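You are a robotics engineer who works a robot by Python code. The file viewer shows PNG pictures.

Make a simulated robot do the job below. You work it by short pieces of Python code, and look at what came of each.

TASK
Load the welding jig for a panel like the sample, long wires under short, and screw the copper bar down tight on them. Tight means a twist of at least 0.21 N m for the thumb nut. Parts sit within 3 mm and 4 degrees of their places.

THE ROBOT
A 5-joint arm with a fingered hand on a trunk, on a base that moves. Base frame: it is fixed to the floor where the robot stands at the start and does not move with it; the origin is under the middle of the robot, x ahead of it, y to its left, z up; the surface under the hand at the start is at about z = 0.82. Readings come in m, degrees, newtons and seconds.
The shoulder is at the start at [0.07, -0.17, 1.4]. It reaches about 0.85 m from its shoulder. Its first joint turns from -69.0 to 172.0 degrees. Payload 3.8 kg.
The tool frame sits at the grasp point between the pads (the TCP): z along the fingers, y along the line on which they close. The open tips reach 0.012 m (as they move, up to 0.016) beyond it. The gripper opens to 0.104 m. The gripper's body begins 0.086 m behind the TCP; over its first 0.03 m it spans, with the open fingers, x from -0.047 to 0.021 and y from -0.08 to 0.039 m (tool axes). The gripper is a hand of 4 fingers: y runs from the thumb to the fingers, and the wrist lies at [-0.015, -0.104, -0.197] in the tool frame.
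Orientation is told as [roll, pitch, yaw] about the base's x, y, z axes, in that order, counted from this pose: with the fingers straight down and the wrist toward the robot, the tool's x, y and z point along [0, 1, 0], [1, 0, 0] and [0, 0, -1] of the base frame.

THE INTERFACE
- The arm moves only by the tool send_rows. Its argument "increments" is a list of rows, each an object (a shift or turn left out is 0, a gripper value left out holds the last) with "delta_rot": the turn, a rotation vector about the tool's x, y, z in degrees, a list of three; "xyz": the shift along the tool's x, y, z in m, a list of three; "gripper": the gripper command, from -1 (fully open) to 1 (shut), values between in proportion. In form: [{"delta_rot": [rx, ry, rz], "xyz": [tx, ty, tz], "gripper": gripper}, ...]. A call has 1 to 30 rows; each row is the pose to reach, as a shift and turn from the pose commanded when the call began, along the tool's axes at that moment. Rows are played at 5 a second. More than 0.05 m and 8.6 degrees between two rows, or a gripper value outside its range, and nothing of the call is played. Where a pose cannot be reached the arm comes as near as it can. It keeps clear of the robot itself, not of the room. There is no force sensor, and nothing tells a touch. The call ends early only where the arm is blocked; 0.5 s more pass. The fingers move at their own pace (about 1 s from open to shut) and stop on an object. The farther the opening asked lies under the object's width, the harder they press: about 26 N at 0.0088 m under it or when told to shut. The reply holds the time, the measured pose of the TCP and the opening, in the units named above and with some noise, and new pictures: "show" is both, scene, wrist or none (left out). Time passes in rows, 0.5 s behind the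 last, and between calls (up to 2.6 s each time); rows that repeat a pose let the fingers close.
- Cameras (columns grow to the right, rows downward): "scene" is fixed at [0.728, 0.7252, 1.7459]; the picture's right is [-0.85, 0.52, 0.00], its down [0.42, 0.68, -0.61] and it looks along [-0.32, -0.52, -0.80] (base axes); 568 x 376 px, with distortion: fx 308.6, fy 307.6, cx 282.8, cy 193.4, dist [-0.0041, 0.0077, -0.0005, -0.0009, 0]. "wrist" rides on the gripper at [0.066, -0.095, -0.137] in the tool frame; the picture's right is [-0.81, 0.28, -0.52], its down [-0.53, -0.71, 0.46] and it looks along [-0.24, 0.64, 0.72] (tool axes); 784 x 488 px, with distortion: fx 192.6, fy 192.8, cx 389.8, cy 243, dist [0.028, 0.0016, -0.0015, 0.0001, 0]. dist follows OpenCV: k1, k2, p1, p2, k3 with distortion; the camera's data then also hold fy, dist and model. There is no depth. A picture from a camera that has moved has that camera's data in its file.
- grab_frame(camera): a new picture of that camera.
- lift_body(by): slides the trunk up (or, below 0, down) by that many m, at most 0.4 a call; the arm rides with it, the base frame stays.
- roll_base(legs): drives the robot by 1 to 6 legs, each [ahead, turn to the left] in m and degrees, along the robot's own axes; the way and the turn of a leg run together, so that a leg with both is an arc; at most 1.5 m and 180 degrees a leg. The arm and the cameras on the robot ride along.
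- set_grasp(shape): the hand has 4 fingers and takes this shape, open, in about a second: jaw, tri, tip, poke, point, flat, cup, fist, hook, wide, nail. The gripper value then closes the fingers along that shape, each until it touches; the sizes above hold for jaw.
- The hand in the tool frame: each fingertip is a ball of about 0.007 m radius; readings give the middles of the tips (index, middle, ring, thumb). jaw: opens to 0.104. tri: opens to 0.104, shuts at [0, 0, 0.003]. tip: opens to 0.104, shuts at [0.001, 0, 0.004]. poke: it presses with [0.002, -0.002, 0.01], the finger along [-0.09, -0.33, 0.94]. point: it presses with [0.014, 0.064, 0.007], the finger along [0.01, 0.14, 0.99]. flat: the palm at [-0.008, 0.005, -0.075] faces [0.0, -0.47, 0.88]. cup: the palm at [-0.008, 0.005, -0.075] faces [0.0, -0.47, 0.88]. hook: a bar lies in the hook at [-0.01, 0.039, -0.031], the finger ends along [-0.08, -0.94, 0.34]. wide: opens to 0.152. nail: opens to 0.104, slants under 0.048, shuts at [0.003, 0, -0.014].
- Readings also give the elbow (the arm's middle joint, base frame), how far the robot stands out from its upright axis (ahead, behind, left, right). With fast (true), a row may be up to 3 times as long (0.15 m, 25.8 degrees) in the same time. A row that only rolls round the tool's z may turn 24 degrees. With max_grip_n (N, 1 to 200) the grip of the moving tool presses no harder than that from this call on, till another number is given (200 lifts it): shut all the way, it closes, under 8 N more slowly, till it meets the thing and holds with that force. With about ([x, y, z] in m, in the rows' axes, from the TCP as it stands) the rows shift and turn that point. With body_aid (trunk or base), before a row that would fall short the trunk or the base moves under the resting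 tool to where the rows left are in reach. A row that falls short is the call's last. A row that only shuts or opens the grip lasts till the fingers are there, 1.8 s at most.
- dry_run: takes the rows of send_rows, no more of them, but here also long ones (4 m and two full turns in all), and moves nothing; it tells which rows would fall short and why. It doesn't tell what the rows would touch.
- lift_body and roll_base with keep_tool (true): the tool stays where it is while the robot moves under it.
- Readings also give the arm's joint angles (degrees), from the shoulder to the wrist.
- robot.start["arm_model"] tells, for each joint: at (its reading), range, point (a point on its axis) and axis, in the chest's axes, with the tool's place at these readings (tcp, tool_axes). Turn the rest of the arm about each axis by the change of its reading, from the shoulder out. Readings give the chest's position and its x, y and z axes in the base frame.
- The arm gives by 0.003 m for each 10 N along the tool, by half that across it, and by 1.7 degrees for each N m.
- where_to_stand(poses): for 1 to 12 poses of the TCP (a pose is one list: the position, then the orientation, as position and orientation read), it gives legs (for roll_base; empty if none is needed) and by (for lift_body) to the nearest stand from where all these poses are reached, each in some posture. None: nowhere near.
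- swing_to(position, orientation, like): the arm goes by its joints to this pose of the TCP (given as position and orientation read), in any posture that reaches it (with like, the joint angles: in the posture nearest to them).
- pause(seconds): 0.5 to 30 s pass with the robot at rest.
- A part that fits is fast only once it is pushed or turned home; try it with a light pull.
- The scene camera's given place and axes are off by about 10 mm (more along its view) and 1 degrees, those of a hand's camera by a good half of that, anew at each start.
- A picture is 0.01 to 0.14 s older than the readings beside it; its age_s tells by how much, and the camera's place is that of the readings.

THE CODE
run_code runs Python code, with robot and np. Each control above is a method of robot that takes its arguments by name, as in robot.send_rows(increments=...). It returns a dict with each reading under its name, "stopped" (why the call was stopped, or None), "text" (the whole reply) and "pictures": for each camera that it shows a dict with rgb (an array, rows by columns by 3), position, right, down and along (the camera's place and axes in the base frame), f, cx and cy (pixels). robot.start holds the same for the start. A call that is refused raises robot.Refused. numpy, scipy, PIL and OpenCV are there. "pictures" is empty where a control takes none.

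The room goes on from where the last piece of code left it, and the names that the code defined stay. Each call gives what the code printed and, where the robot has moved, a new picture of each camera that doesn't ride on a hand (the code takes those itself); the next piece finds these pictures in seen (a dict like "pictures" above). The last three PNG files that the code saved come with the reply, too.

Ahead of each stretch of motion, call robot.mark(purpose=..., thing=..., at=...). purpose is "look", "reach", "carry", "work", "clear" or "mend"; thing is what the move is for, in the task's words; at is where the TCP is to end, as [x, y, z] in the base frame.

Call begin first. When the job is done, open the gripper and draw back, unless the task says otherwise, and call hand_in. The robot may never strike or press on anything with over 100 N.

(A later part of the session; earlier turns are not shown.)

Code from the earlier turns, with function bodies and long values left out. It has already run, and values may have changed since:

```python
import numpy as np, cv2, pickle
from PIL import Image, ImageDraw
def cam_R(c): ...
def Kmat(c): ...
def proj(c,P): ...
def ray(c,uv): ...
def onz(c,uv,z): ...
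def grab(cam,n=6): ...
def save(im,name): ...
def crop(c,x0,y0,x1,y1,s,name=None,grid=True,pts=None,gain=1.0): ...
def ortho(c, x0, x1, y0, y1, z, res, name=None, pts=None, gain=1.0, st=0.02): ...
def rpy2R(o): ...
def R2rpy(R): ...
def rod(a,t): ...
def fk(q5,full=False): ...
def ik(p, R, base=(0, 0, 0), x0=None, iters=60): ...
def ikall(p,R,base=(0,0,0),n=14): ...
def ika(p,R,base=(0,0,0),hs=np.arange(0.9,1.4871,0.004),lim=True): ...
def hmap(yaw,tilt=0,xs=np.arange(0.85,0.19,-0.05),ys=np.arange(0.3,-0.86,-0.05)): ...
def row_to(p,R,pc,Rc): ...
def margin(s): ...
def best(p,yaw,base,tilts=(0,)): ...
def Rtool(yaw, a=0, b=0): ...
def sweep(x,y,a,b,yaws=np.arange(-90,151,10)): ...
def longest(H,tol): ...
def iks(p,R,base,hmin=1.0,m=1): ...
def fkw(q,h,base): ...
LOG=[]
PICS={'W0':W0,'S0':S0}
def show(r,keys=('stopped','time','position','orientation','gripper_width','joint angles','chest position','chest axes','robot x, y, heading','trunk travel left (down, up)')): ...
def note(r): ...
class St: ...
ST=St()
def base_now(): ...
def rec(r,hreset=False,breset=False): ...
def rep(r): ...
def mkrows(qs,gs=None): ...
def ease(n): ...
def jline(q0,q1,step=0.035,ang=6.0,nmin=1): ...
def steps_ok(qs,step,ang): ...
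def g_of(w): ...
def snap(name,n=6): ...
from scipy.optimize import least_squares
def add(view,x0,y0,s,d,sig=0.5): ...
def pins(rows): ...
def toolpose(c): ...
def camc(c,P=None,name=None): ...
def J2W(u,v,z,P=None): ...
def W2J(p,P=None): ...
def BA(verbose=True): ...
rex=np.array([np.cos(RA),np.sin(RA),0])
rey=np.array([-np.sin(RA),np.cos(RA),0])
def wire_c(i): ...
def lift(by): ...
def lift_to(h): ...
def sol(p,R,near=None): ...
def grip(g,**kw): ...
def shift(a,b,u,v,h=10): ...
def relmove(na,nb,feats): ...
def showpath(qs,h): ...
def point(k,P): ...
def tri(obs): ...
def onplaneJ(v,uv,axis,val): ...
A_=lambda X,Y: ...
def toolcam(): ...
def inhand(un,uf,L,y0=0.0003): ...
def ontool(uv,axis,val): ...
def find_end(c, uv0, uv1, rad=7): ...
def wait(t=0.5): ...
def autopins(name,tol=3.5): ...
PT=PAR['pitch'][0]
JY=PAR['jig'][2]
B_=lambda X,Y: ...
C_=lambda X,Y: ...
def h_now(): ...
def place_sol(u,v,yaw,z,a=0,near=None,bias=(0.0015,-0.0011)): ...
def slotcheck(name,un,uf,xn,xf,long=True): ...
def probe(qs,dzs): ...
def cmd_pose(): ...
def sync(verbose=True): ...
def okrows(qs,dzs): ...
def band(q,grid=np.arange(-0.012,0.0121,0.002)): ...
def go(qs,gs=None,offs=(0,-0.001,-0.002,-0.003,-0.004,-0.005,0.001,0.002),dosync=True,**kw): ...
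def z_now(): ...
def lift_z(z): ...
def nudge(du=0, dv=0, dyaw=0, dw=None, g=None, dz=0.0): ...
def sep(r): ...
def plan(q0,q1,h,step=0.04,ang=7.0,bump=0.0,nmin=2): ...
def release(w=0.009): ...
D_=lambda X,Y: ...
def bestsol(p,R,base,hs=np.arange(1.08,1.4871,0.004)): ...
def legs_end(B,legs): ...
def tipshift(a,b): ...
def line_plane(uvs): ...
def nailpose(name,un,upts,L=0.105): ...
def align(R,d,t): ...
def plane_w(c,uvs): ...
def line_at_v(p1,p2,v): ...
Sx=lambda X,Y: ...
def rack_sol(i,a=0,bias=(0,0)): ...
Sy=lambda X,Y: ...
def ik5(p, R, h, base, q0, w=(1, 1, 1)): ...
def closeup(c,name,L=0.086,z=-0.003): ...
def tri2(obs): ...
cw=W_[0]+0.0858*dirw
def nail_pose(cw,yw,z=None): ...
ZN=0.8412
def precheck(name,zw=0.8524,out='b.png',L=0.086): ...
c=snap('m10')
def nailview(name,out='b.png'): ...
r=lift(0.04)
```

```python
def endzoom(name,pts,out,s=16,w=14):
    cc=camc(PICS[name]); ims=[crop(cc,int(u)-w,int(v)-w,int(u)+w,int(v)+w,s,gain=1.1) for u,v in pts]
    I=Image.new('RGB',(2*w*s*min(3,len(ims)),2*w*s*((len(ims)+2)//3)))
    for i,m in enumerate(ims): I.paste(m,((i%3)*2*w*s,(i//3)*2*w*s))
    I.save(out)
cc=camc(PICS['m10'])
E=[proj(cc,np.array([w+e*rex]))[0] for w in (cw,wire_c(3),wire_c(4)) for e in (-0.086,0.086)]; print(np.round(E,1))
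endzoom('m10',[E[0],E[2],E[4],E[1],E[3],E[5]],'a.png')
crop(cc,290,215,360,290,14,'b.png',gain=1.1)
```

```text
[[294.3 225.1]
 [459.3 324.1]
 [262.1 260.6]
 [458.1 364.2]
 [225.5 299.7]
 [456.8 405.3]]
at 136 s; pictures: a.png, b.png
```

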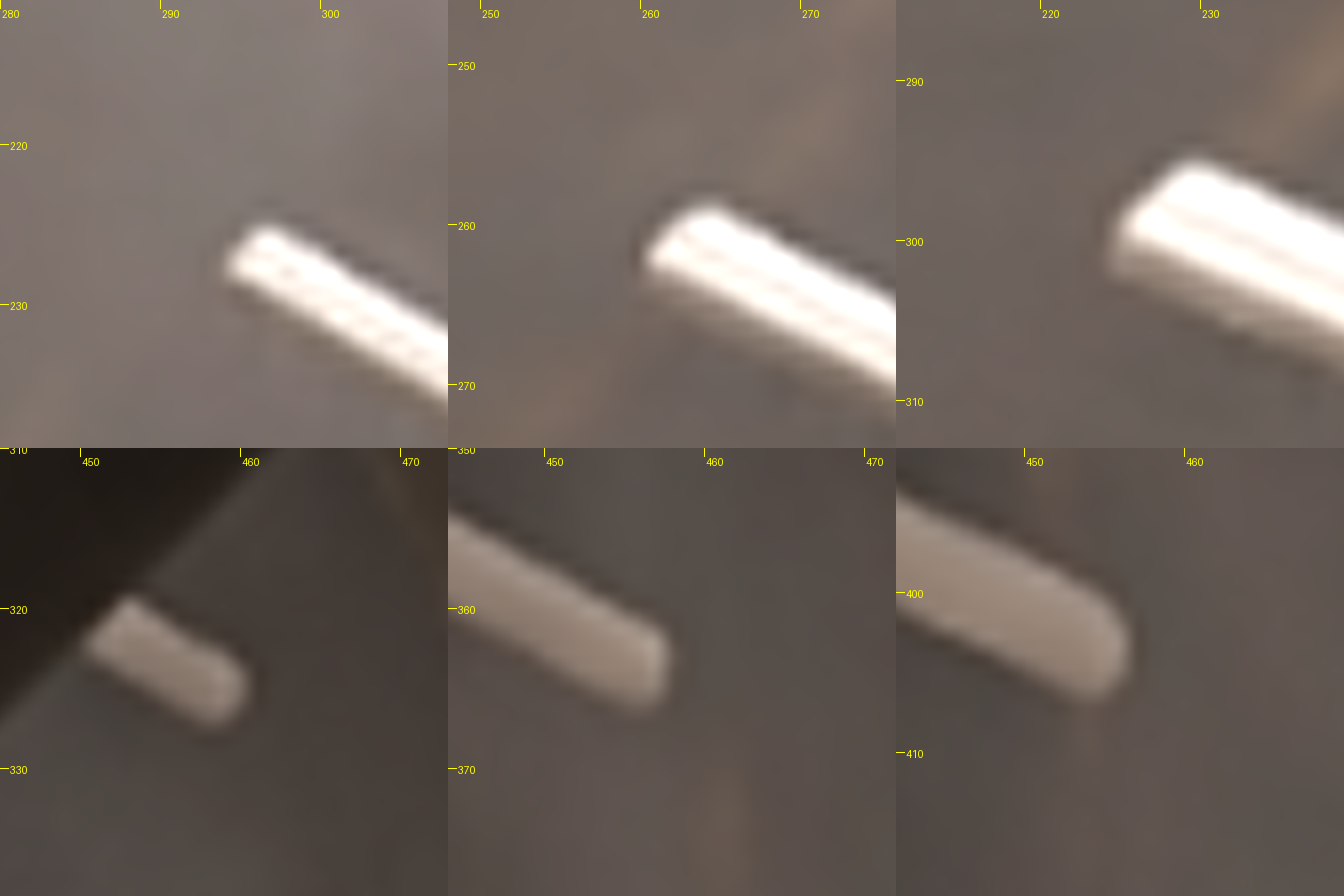

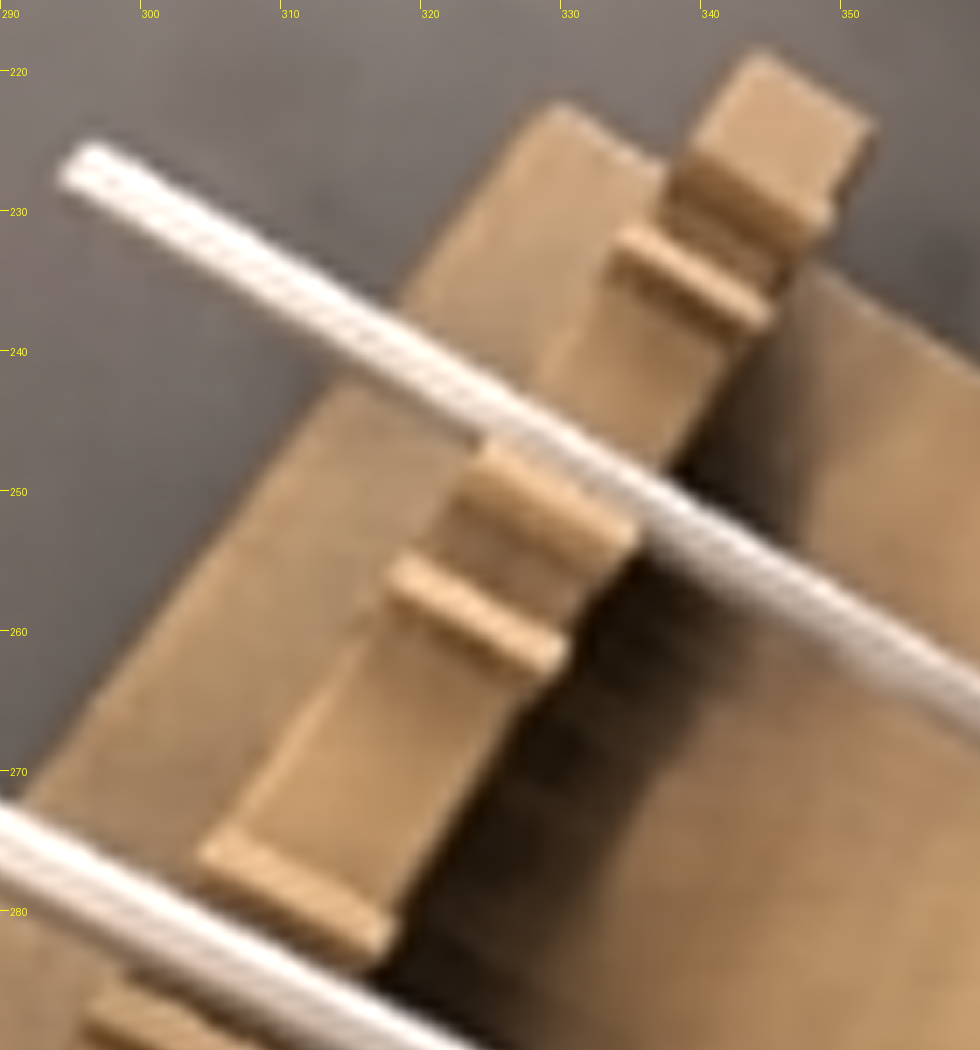

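```python
cc=camc(PICS['m10'])
for a,b in [((295.0,227.4),(459.4,325.5)),((262.2,261.8),(457.0,364.0)),((226.6,298.6),(455.2,404.2))]:
    A_,B_=onz(cc,a,0.8524)[0],onz(cc,b,0.8524)[0]; M=(A_+B_)/2-wire_c(1); print(np.linalg.norm(A_-B_),M@rex,M@rey,np.degrees(np.arctan2((B_-A_)[1],(B_-A_)[0])))
for k,n in (('m8','a.png'),('m12','b.png'),('m3','c.png')):
    cc=camc(PICS[k])
    E=[proj(cc,np.array([w+e*rex]))[0] for w in (cw,wire_c(3),wire_c(4)) for e in (-0.086,0.086)]; print(np.round(E,1))
    endzoom(k,[E[0],E[2],E[4],E[1],E[3],E[5]],n)
```

```text
0.17074542896506598 0.0009492359548968047 -0.01954282456163089 -7.130840655297162
0.17021856094415339 -1.7939061241179197e-05 -0.052952113718582314 -7.0371943900034495
0.17031488694910416 -0.000534751129746846 -0.07930535698386991 -7.313753106333559
[[281.6 260.8]
 [457.6 298.4]
 [264.2 313.4]
 [464.6 333.5]
 [244.3 370.1]
 [471.2 367.2]]
[[286.5 247.9]
 [431.7 329.3]
 [259.  280.2]
 [427.4 364.2]
 [229.6 313.8]
 [423.  398.6]]
[[306.1 226.2]
 [441.4 350.4]
 [272.1 249.2]
 [430.5 389.9]
 [235.2 273.5]
 [419.  431.2]]
at 136 s; pictures: a.png, b.png, c.png
```

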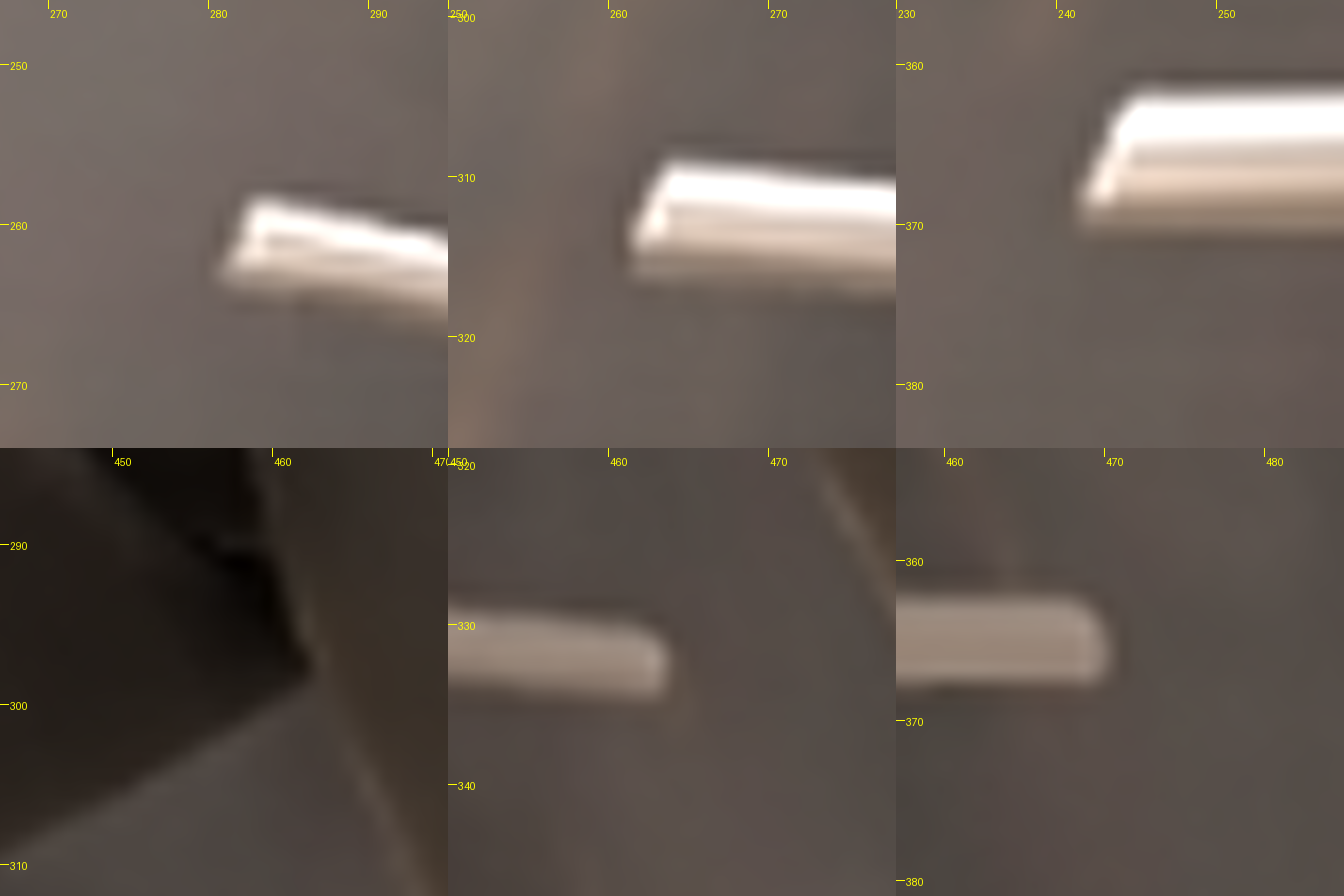

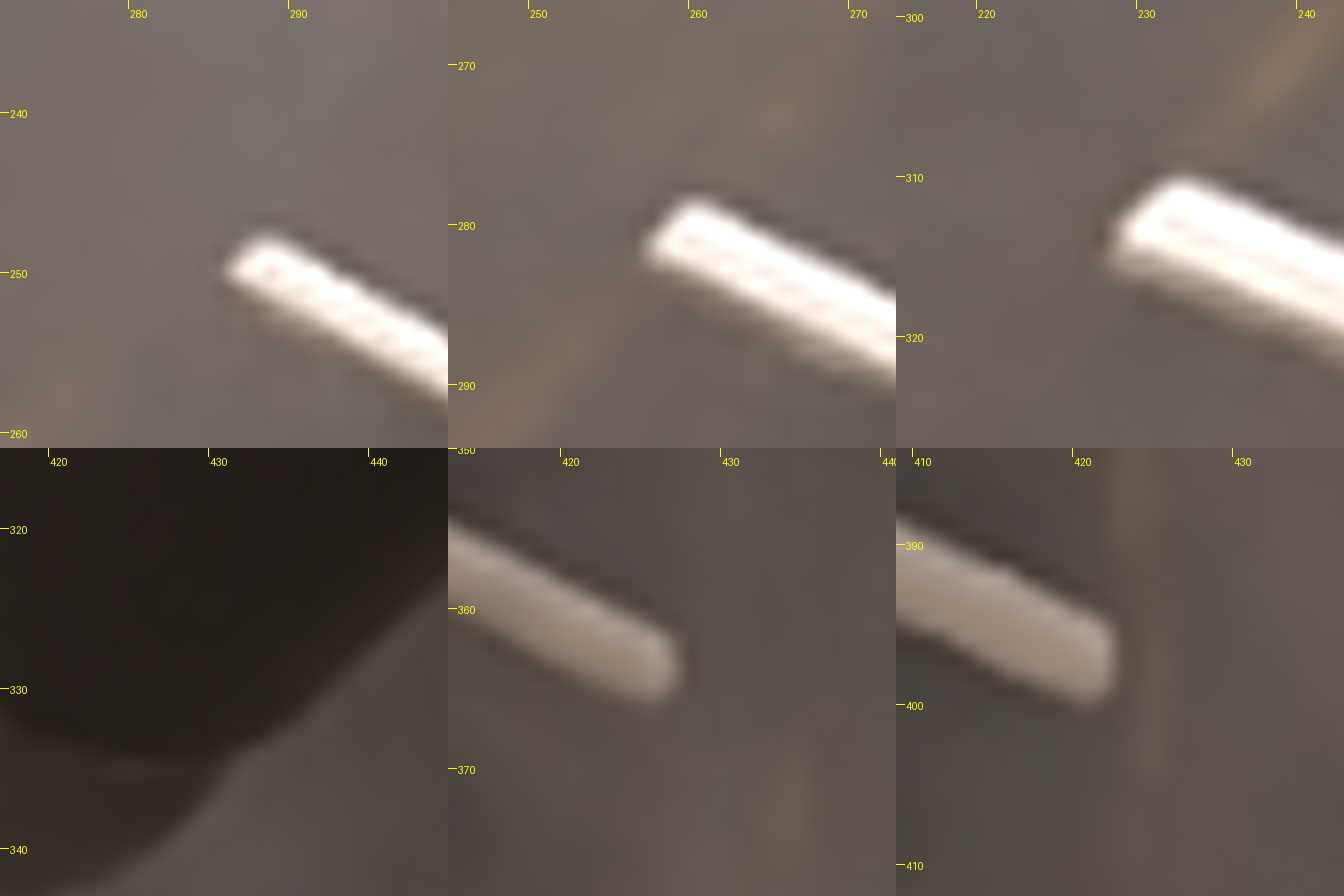

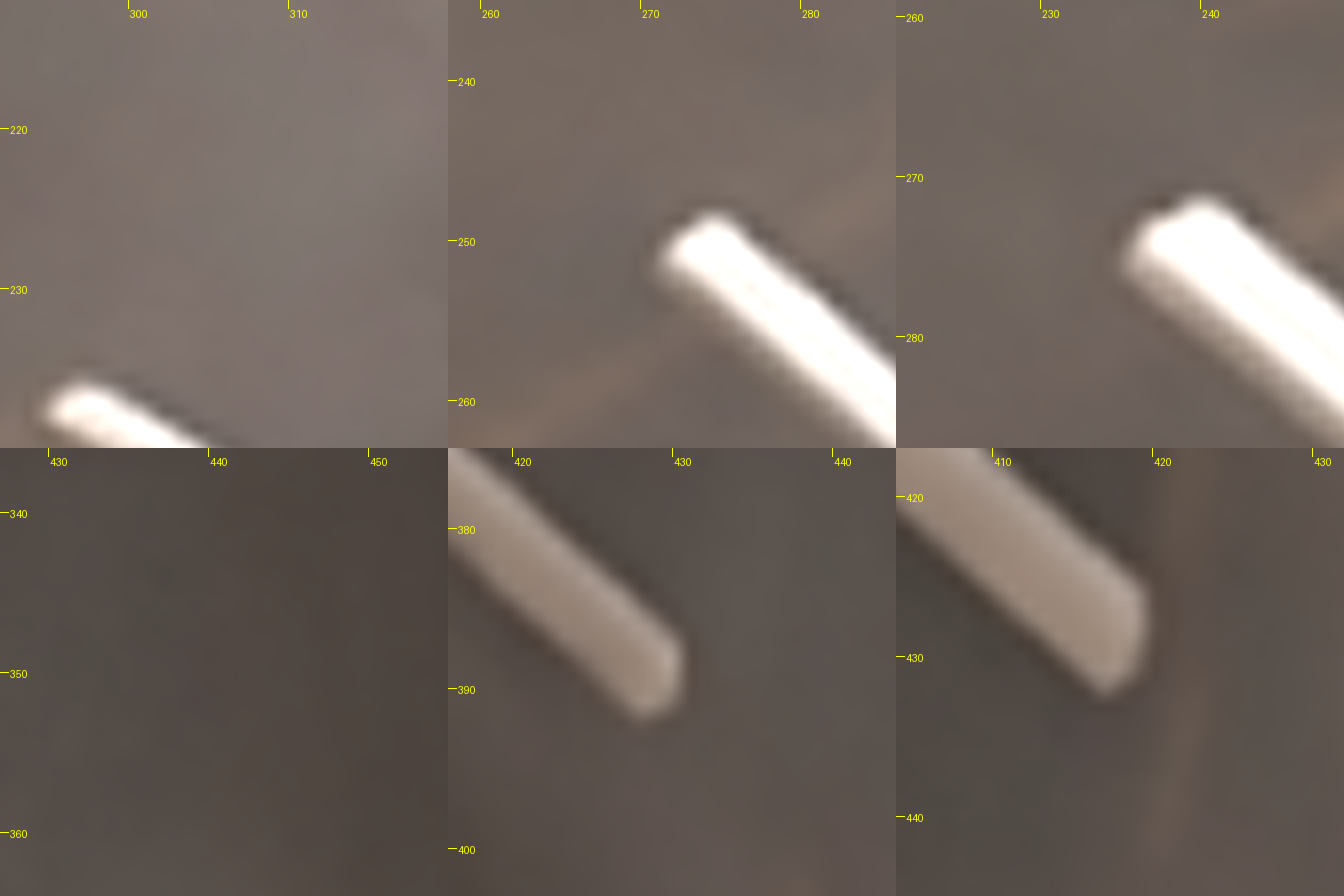

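```python
ZN=0.8373
robot.mark(purpose='mend',thing='short wire 1',at=[0.469,-0.274,ZN])
r=grip(g_of(0.012))
r=lift(ZN-z_now()-0.0002)
cc=nailview('m13','a.png'); print(cc['tool'][0])
r=grip(1,max_grip_n=5)
cc=nailview('m14'); print(cc['tool'][0])
```

```text
t 137.0 stop None pos [0.4694, -0.2731, 0.8812] ori [0.2, -0.1, 82.7] w 0.0111 h 1.4315
   meas-cmd mm [0.4 0.6 0.7] deg [ 0.12  0.19 -0.1 ] dq [0.07 0.09 0.07 0.07 0.22]
   tips [[0.0035, 0.0123, -0.014], [-0.0086, -0.0038, -0.0476], [-0.0254, -0.008, -0.0551], [0.0034, -0.0143, -0.0153]]
t 138.1 stop None pos [0.4694, -0.2717, 0.8381] ori [0.1, -0.1, 82.7] w 0.0111 h 1.3877
   meas-cmd mm [0.4 2.  1.4] deg [ 0.11  0.09 -0.1 ] dq [ 0.07  0.09  0.07 -0.03  0.12]
[ 0.4693 -0.2718  0.8378]
t 139.9 stop None pos [0.4693, -0.2721, 0.8378] ori [0.2, -0.1, 82.7] w 0.0 h 1.3878
   meas-cmd mm [0.3 1.6 1. ] deg [ 0.12  0.19 -0.1 ] dq [ 0.07 -0.01  0.07  0.07  0.12]
   tips [[0.0053, 0.0049, -0.0127], [-0.0071, -0.0045, -0.0544], [-0.0251, -0.0061, -0.0629], [0.0032, -0.009, -0.0148]]
[ 0.4692 -0.2722  0.8375]
at 140 s; pictures: scene, a.png, b.png
```

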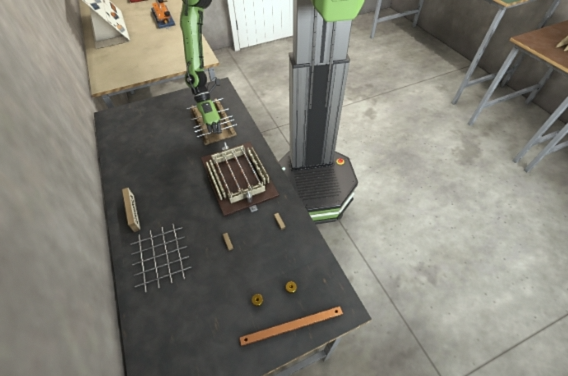

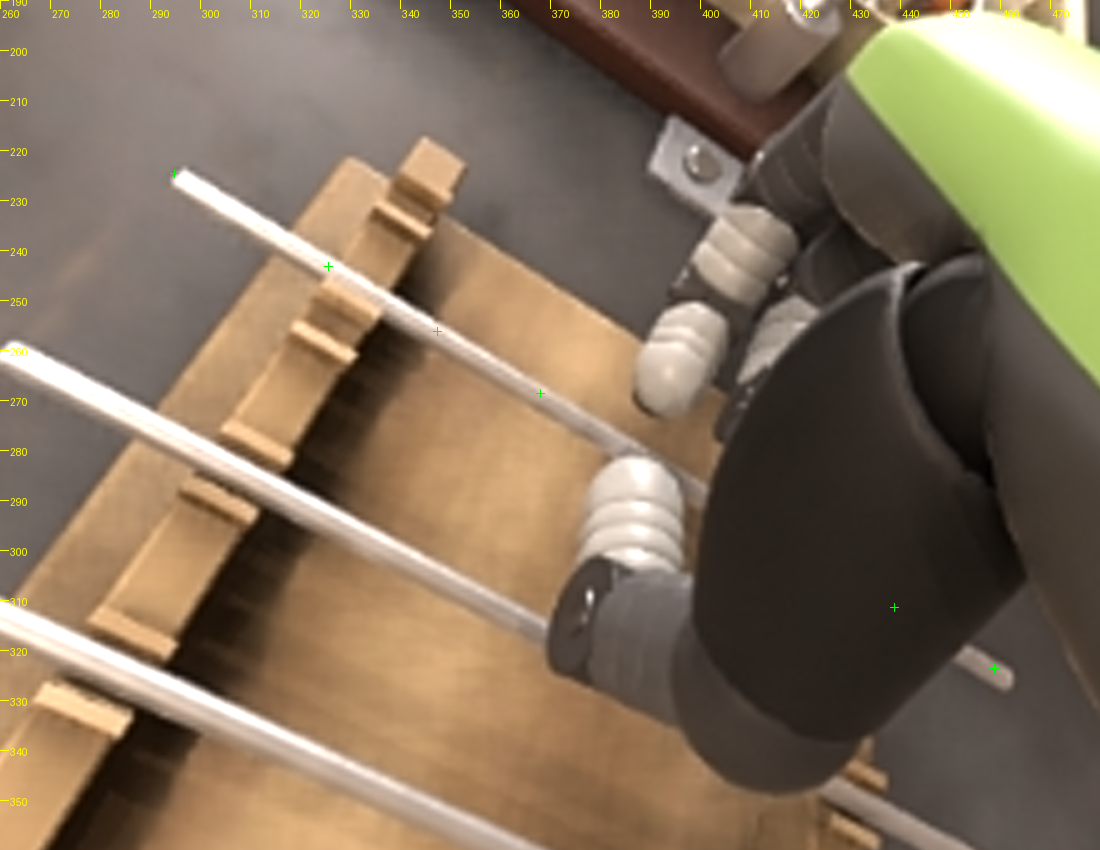

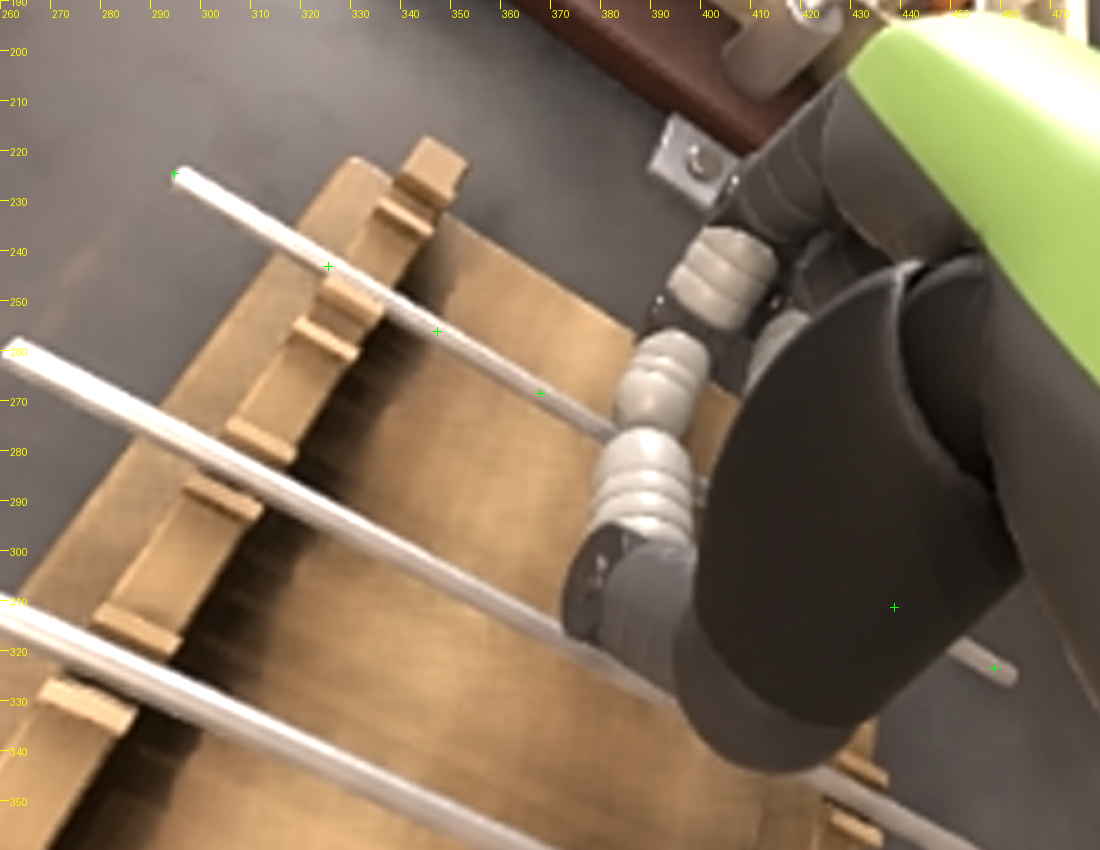

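```python
robot.mark(purpose='carry',thing='short wire 1',at=list(map(float,J2W(0,2*PT,0.853))))
r=lift(0.045); print(r['fingertips'])
cc=nailview('m15')
```

```text
t 141.1 stop None pos [0.4691, -0.2745, 0.8807] ori [0.1, -0.2, 82.6] w 0.0 h 1.4335
   meas-cmd mm [ 0.1 -0.7 -1.1] deg [ 0.21  0.07 -0.2 ] dq [ 0.07 -0.31 -0.03  0.07 -0.18]
[[0.0044, 0.0049, -0.0131], [-0.008, -0.0033, -0.0572], [-0.0255, -0.0041, -0.0651], [0.0032, -0.009, -0.0148]]
at 141 s; pictures: scene, b.png
```

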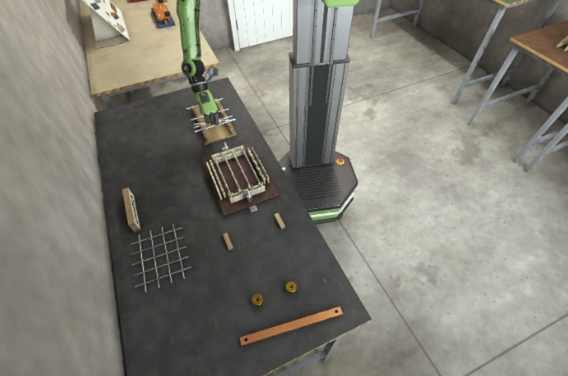

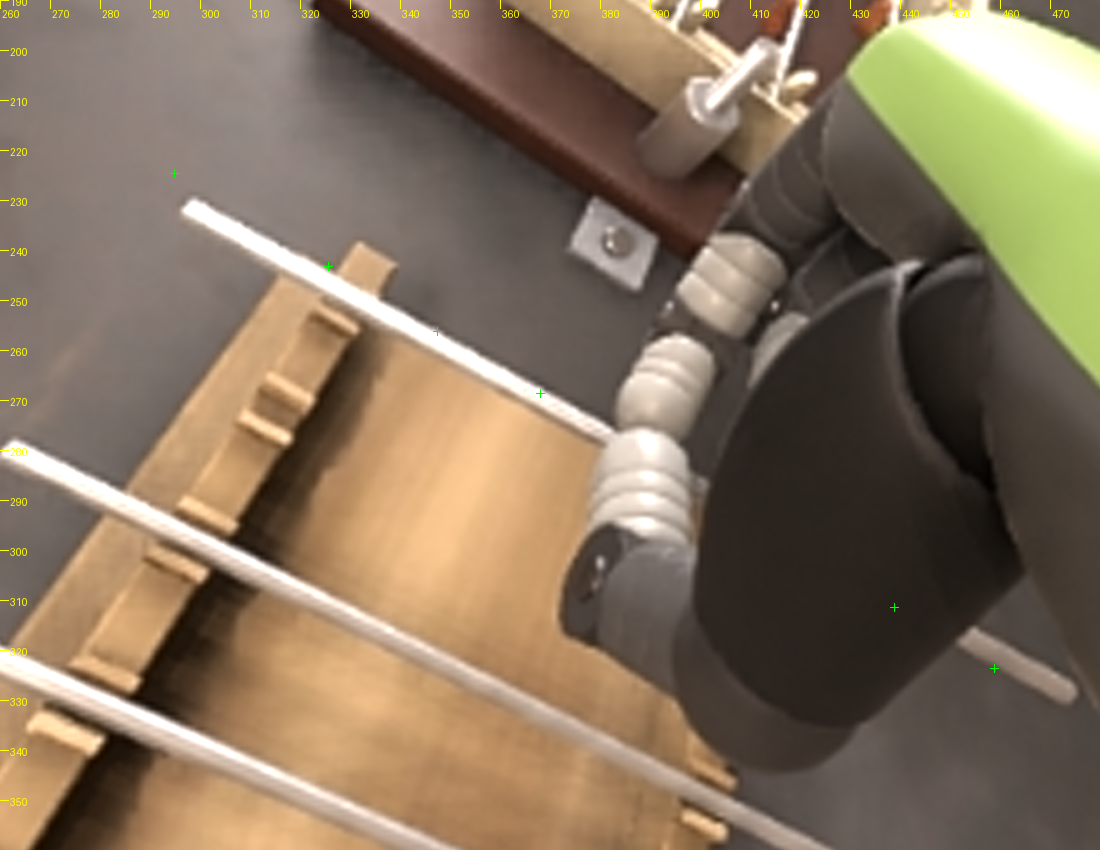

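```python
def inhand(un,uf,L=0.172,pin=(-0.0018,-0.0108)):
    c=toolcam(); o=c['position']; dn,df=ray(c,un)[0],ray(c,uf)[0]
    def f(t):
        a,b=o+dn*t[0],o+df*t[1]; m=a+(b-a)*(a[0]-0.0035)/(a[0]-b[0])
        return [(np.linalg.norm(a-b)-L)/0.0007,(m[1]-pin[0])/0.001,(m[2]-pin[1])/0.001,((a[0]+b[0])/2-0.0035)/0.002,(a[1]-b[1])/0.004]
    r=least_squares(f,[0.16,0.22]); a,b=o+dn*r.x[0],o+df*r.x[1]
    print('near',a,'far',b,'mid',(a+b)/2,'pitch',round(np.degrees(np.arcsin((a[2]-b[2])/L)),1),'yaw',round(np.degrees(np.arcsin((a[1]-b[1])/L)),1),np.round(r.fun,1)); return a,b
a,b=inhand((297.2,231.6),(474,328.4))
a0,b0=inhand((295.6,224.8),(462.3,324.8))
for nm,uv,x in (('thumb IP',(379.5,304),0.012),('thumb IP edge',(374,316),0.010),('idx DIP',(392,251),0.012),('idx PIP',(408,227),0.015),('thumb base',(412,344),0.0)):
    print(nm,ontool(uv,0,x),ontool(uv,0,x-0.004))
```

```text
near [0.0876 0.0028 0.0034] far [-0.0819 -0.0085 -0.0289] mid [ 0.0029 -0.0028 -0.0128] pitch 10.8 yaw 3.8 [ 1.4 -1.  -1.8 -0.3  2.8]
near [ 0.0897  0.0007 -0.0079] far [-0.0823 -0.0032 -0.0154] mid [ 0.0037 -0.0013 -0.0117] pitch 2.5 yaw 1.3 [ 0.3  0.5 -0.9  0.1  1. ]
thumb IP [ 0.012  -0.0333 -0.0321] [ 0.008  -0.0289 -0.0225]
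thumb IP edge [ 0.01   -0.0394 -0.0249] [ 0.006  -0.0357 -0.0151]
idx DIP [ 0.012   0.0218 -0.0199] [ 0.008   0.0307 -0.0092]
idx PIP [ 0.015   0.0333 -0.0441] [ 0.011   0.0438 -0.035 ]
thumb base [ 0.     -0.0559 -0.0603] [-0.004  -0.054  -0.0545]
at 141 s; pictures: none, as the robot has not moved
```

```python
S=grab('scene',16); PICS['S9']=S; sc=camc(S); cc=camc(PICS['m15']); p,R=cc['tool']
off=np.array([0.24,-0.79])
crop(sc,185,105,245,140,18,'a.png',gain=1.1,pts=proj(sc,np.array([p+R@a,p+R@b,wire_c(3)+0.086*rex,wire_c(3)-0.086*rex,wire_c(4)+0.086*rex,wire_c(4)-0.086*rex]))-off)
print(proj(sc,np.array([p+R@a,p+R@b]))-off)
```

```text
[[234.9312 120.3591]
 [192.927  124.3622]]
at 141 s; pictures: a.png
```

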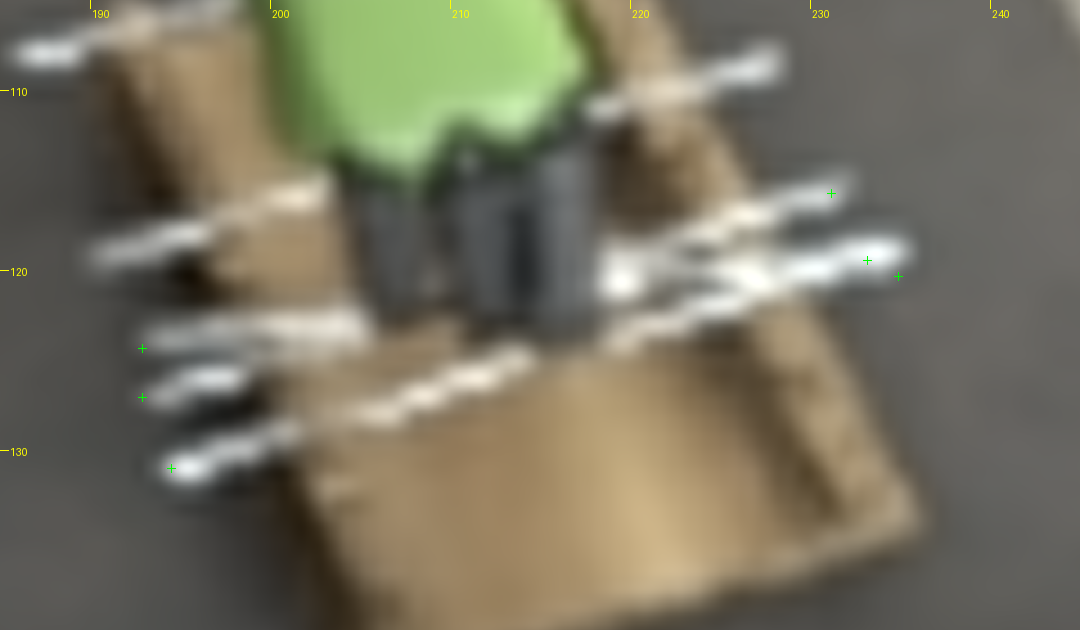

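```python
N=tri2([(cc,(297.2,231.6)),(sc,np.array([235.0,119.0])+off)]); F=tri2([(cc,(474,328.4)),(sc,np.array([193.0,123.9])+off)])
a,b=R.T@(N-p),R.T@(F-p); print(a,b,np.linalg.norm(a-b),np.degrees(np.arcsin((a-b)/np.linalg.norm(a-b))))
def place_short(k,a,b,zw=0.861,at=0,bias=(0.0,0.0)):
    d=(a-b)/np.linalg.norm(a-b); m=(a+b)/2
    R0=Rtool(JY+90,at); R1=align(R0,d,-(J2W(1,0,0)-J2W(0,0,0)))
    pt=J2W(0,k*PT,zw)-R1@m-np.array([bias[0],bias[1],0])
    return pt,R1,sol(pt,R1,np.array([-52,100,102,-3,90,1.25]))
print(JY)
for k in (2,1,0,-1,-2):
    pt,R1,s=place_short(k,a,b); print(k,pt,R2rpy(R1),s)
```

```text
[ 0.0882  0.0004 -0.0012] [-0.0808 -0.0093 -0.0301] 0.17174450576372885 [79.7716  3.2334  9.6934]
-7.169210065066232
2 [0.5087 0.0631 0.845 ] [ 9.6936 -0.2742 86.0642] [-44.6434 119.9182  92.0127  19.8054 112.0851   1.1293]
1 [0.504  0.0252 0.845 ] [ 9.6936 -0.2742 86.0642] [-47.6497 112.955   94.0293  16.4473 104.6208   1.1768]
0 [ 0.4992 -0.0127  0.845 ] [ 9.6936 -0.2742 86.0642] [-50.2317 106.2853  94.7499  14.8578  97.5223   1.216 ]
-1 [ 0.4944 -0.0505  0.845 ] [ 9.6936 -0.2742 86.0642] [-52.519   99.9391  94.4389  14.6488  90.7971   1.2493]
-2 [ 0.4897 -0.0884  0.845 ] [ 9.6936 -0.2742 86.0642] [-54.5792  93.9858  93.2624  15.5749  84.5027   1.2781]
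at 141 s; pictures: none, as the robot has not moved
```

```python
a=np.array([0.0880,0.0016,0.001]); b=np.array([-0.0813,-0.0085,-0.029])
pt,R1,s=place_short(2,a,b); print(pt,s)
qs=jline(ST.q,s[:5],step=0.04,ang=6.0)
for q in qs[::2]: pp,RR=fkw(q,h_now(),base_now()); print(pp,np.round(R2rpy(RR),1))
print(len(qs))
```

```text
[0.5085 0.0621 0.8466] [-44.589  119.6897  91.8332  20.3352 111.9907   1.1308]
[ 0.4779 -0.2587  0.8905] [ 0.5 -0.5 83. ]
[ 0.4995 -0.216   0.9167] [ 1.9 -1.7 83.5]
[ 0.5197 -0.1619  0.9534] [ 3.7 -2.7 84.2]
[ 0.5325 -0.1032  0.9973] [ 5.6 -3.3 85. ]
[ 0.5354 -0.0468  1.0437] [ 7.4 -3.1 85.6]
[0.5295 0.0015 1.0874] [ 8.8 -2.3 86.1]
[0.5188 0.0384 1.1232] [ 9.6 -1.2 86.2]
[0.5085 0.0621 1.1475] [10.  -0.3 86.2]
15
at 141 s; pictures: none, as the robot has not moved
```

```python
robot.mark(purpose='carry',thing='short wire 1',at=list(map(float,pt)))
r=go(qs); print(r['fingertips'])
c=snap('n1'); 
r=lift_z(pt[2]+0.03); print(r['fingertips'])
def jigview(name,k,a,b,out='b.png',box=(250,170,520,380),s=4.5):
    c=snap(name); cc=camc(c); p,R=cc['tool']
    pts=[p+R@a,p+R@b]+[J2W(u,k*PT,0.861) for u in (-0.086,-0.0745,0.0745,0.086)]
    crop(cc,*box,s,out,pts=proj(cc,np.array(pts)),gain=1.2); print('tcp',W2J(p),'ends',W2J(p+R@a),W2J(p+R@b),'slot v',k*PT); return cc
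cc=jigview('n2',2,a,b)
```

```text
dz 0
t 143.5 stop None pos [0.5366, -0.0767, 1.0194] ori [6.8, -3.5, 85.6] w 0.0 h 1.4337
   meas-cmd mm [  28.1 -138.8 -128.4] deg [ 2.96 -3.45 -0.7 ] dq [ -6.31 -25.89  -4.83  -0.44 -28.29]
[[0.0044, 0.0049, -0.0131], [-0.008, -0.0033, -0.0572], [-0.0255, -0.0041, -0.0651], [0.0023, -0.0094, -0.0153]]
t 146.3 stop the arm was blocked; the commanded pose is now the measured one pos [0.5378, -0.072, 0.8399] ori [5.1, -4.2, 85.4] w 0.0 h 1.2485
   meas-cmd mm [  29.3 -134.  -125.2] deg [ 3.53 -5.2  -0.98] dq [ -5.61 -25.89  -4.03  -2.24 -28.89]
[[0.0043, 0.0039, -0.0136], [-0.008, -0.0033, -0.0572], [-0.0252, -0.0052, -0.0676], [0.0031, -0.0059, -0.0157]]
tcp [ 0.0464 -0.0496  0.8399] ends [-0.0413 -0.0524  0.8468] [ 0.1303 -0.0559  0.8609] slot v 0.07633517854495492
at 146 s; pictures: scene, b.png
```

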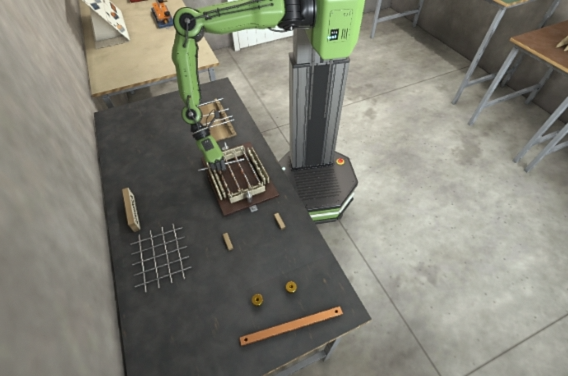

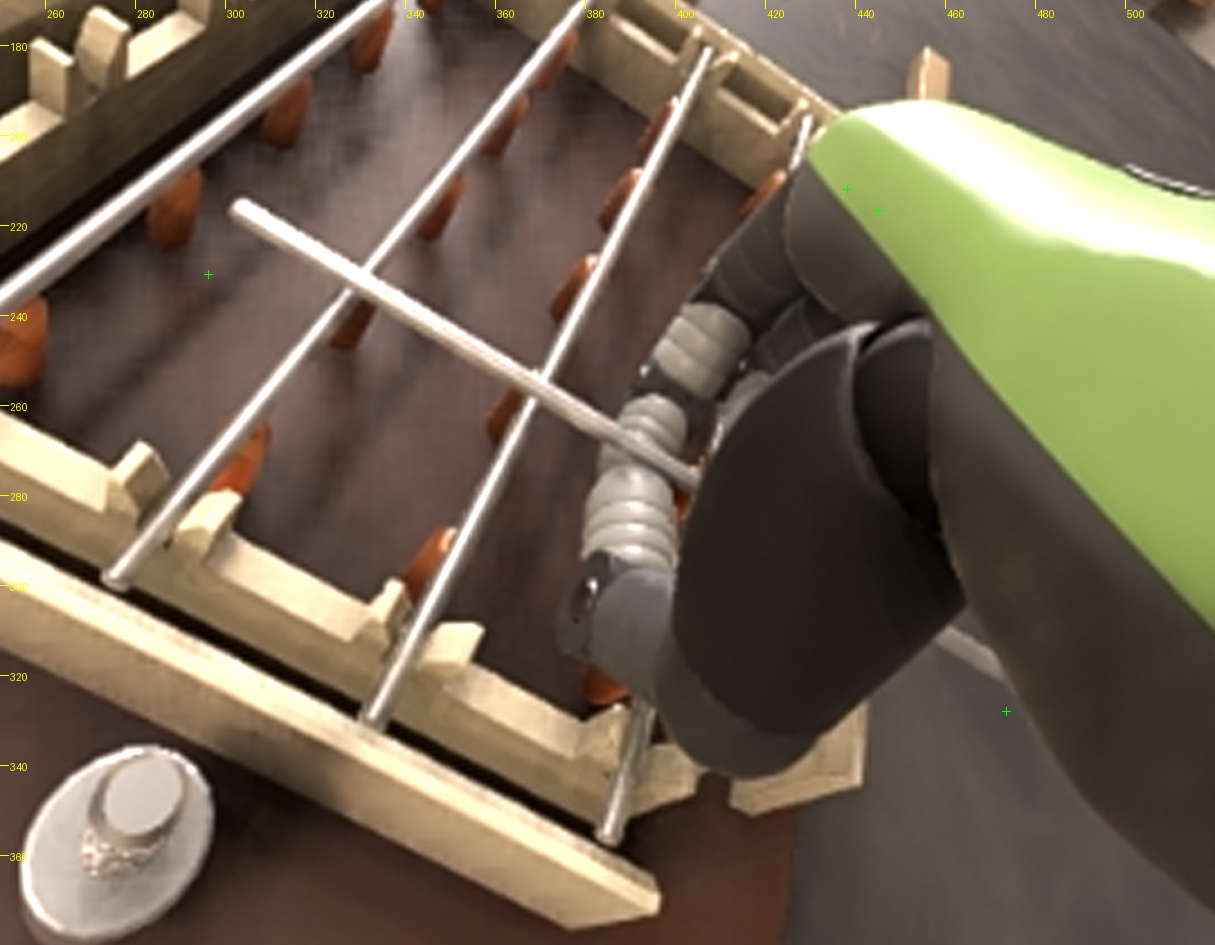

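```python
for L in LOG[-16:]:
    if L['time']>143: print(L['time'],L['stopped'],L['position'],L['orientation'],L['joint angles'],L['chest position'])
ts=[L for L in LOG if 143<L['time']<144][0]; print(ts['text'][:1500])
ts=[L for L in LOG if 146<L['time']<147][0]; print(ts['text'][:1500])
S=grab('scene',12); PICS['S10']=S; sc=camc(S)
crop(sc,185,125,285,215,11,'a.png',gain=1.2)
crop(camc(PICS['n2']),100,100,600,488,2.5,'c.png',gain=1.2)
```

```text
143.5 None [0.5366, -0.0767, 1.0194] [6.8, -3.5, 85.6] [-50.9, 93.8, 0.0, 87.0, 0.0, 19.9, 83.7] [-0.0561, -0.2473, 1.4337]
146.3 the arm was blocked; the commanded pose is now the measured one [0.5378, -0.072, 0.8399] [5.1, -4.2, 85.4] [-50.2, 93.8, 0.0, 87.8, 0.0, 18.1, 83.1] [-0.0587, -0.248, 1.2485]
time: 143.5
position: [0.5366, -0.0767, 1.0194]
orientation: [6.8, -3.5, 85.6]
gripper_width: 0.0
shape: nail
fingertips: [[0.0044, 0.0049, -0.0131], [-0.008, -0.0033, -0.0572], [-0.0255, -0.0041, -0.0651], [0.0023, -0.0094, -0.0153]]
joint angles: [-50.9, 93.8, 0.0, 87.0, 0.0, 19.9, 83.7]
elbow: [0.4534, -0.3465, 1.4234]
out of reach, approached as far as the arm can: row 9 (row 9: the arm can't take that pose from this posture; short by 0.038 m and 1.0 degrees)
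joints allow a turn about the tool's z of: [0.0, 0.0]
trunk travel left (down, up): [-0.884, 0.056]
robot x, y, heading: [-0.0538, -0.2455, 67.2]
stands out: [0.432, 0.272, 0.309, 0.601]
chest position: [-0.0561, -0.2473, 1.4337]
chest axes: [[0.3856, 0.9227, -0.0001], [-0.9227, 0.3856, 0.0004], [0.0004, 0.0, 1.0]]
time: 146.3
position: [0.5378, -0.072, 0.8399]
orientation: [5.1, -4.2, 85.4]
gripper_width: 0.0
shape: nail
fingertips: [[0.0043, 0.0039, -0.0136], [-0.008, -0.0033, -0.0572], [-0.0252, -0.0052, -0.0676], [0.0031, -0.0059, -0.0157]]
joint angles: [-50.2, 93.8, 0.0, 87.8, 0.0, 18.1, 83.1]
elbow: [0.4539, -0.3462, 1.239]
trunk travel left (down, up): [-0.702, 0.238]
robot x, y, heading: [-0.0538, -0.2456, 67.2]
stands out: [0.435, 0.272, 0.309, 0.595]
chest position: [-0.0587, -0.248, 1.2485]
chest axes: [[0.386, 0.9225, 0.0018], [-0.9225, 0.386, -0.0014], [-0.002, -0.0011, 1.0]]
stopped: the arm was blocked; the commanded pose is now the measured one
at 146 s; pictures: a.png, c.png
```

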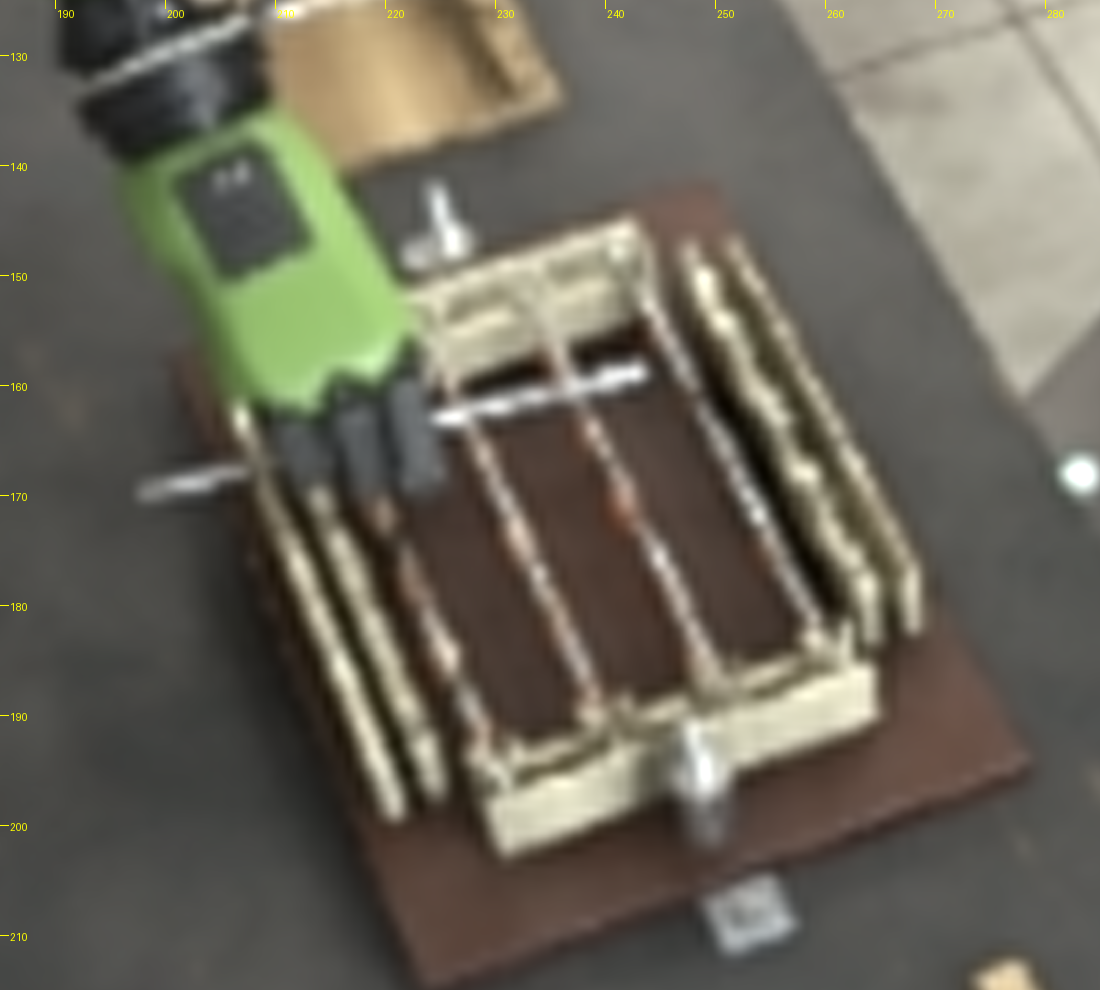

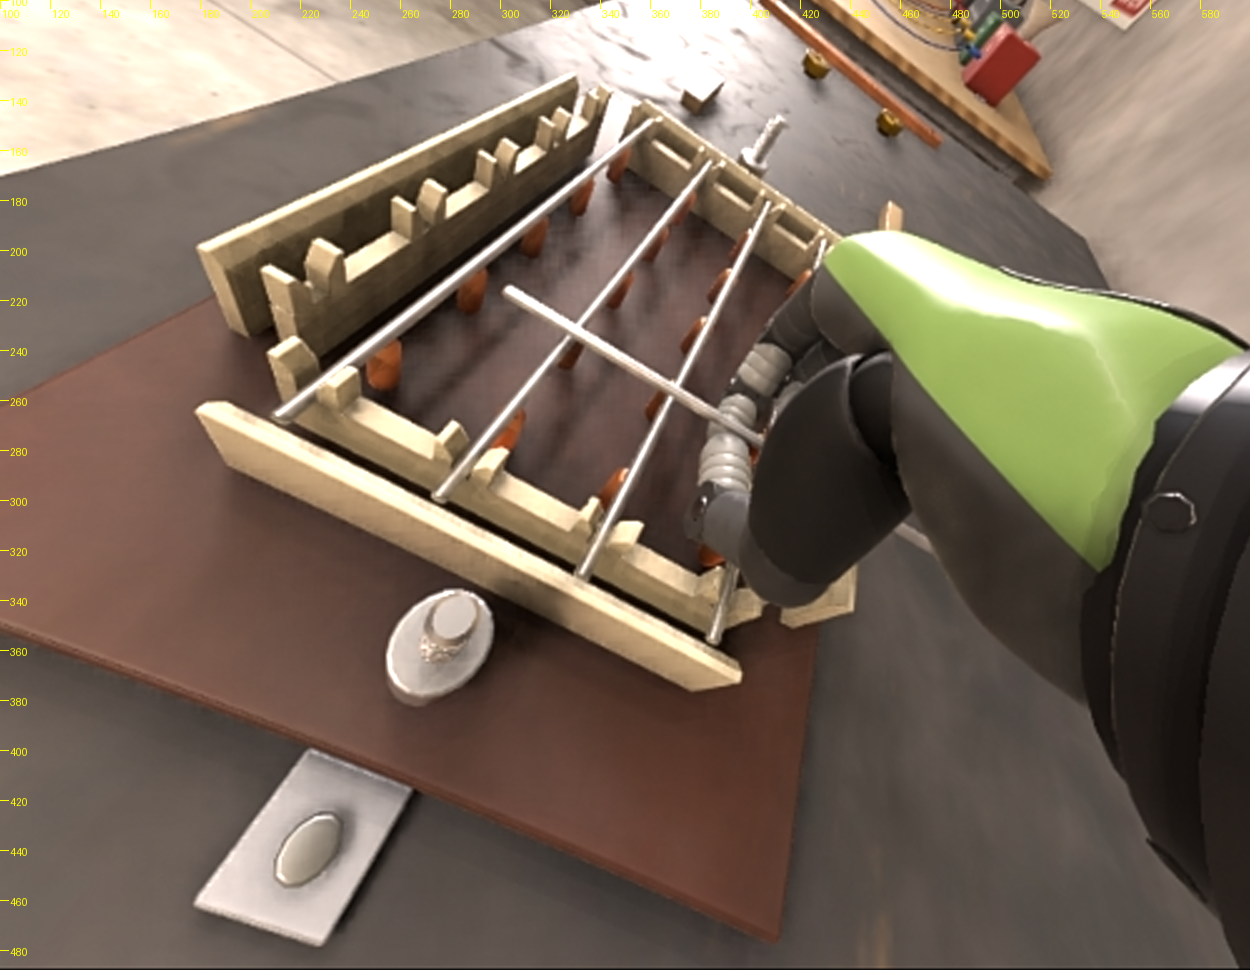

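```python
c=snap('n3'); L=LOG[-1]; print(L['position'],L['orientation'],L['joint angles'],L['chest position'],L['fingertips'])
ST.q=np.array(L['joint angles'])[[0,1,3,5,6]].astype(float); ST.hreads=[L]; 
print(fkw(ST.q,h_now(),base_now())[0], base_now(), h_now())
c['q']=ST.q.copy(); c['h']=h_now(); cc=camc(c); p,R=cc['tool']; print(p,R2rpy(R))
# scene offset near the jig
pts=np.array([J2W(0,-0.13,0.887),J2W(0,0.13,0.887)]); print(proj(sc,pts))
N=tri2([(cc,(302.5,216)),(sc,np.array([243.8,158.6]))]); print('near',W2J(N),R.T@(N-p))
n=np.cross(ray(cc,(302.5,216))[0],ray(cc,(468,316.5))[0]); d=ray(sc,np.array([197.6,169.9]))[0]
F=sc['position']+d*((cc['position']-sc['position'])@n)/(d@n); print('far',W2J(F),R.T@(F-p),np.linalg.norm(F-N))
crop(cc,340,220,480,350,8,'a.png',gain=1.4)
```

```text
[0.5378, -0.072, 0.8399] [5.1, -4.2, 85.4] [-50.2, 93.8, 0.0, 87.8, 0.0, 18.1, 83.1] [-0.0587, -0.248, 1.2485] [[0.0043, 0.0039, -0.0136], [-0.008, -0.0033, -0.0572], [-0.0252, -0.0052, -0.0676], [0.0031, -0.0059, -0.0157]]
[ 0.5382 -0.0715  0.839 ] (np.float64(-0.05568478260869565), np.float64(-0.24697173913043483), np.float64(67.32030144784194)) 1.2492714285714288
[ 0.5377 -0.0721  0.8399] [ 5.1043 -4.1859 85.4052]
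[[224.7584 143.0539]
 [247.9172 191.4162]]
near [-0.0437 -0.0457  0.8592] [ 0.0911  0.0093 -0.0106]
far [ 0.1327 -0.0556  0.8702] [-0.0829 -0.0077 -0.0385] 0.17709203034938764
at 146 s; pictures: a.png
```

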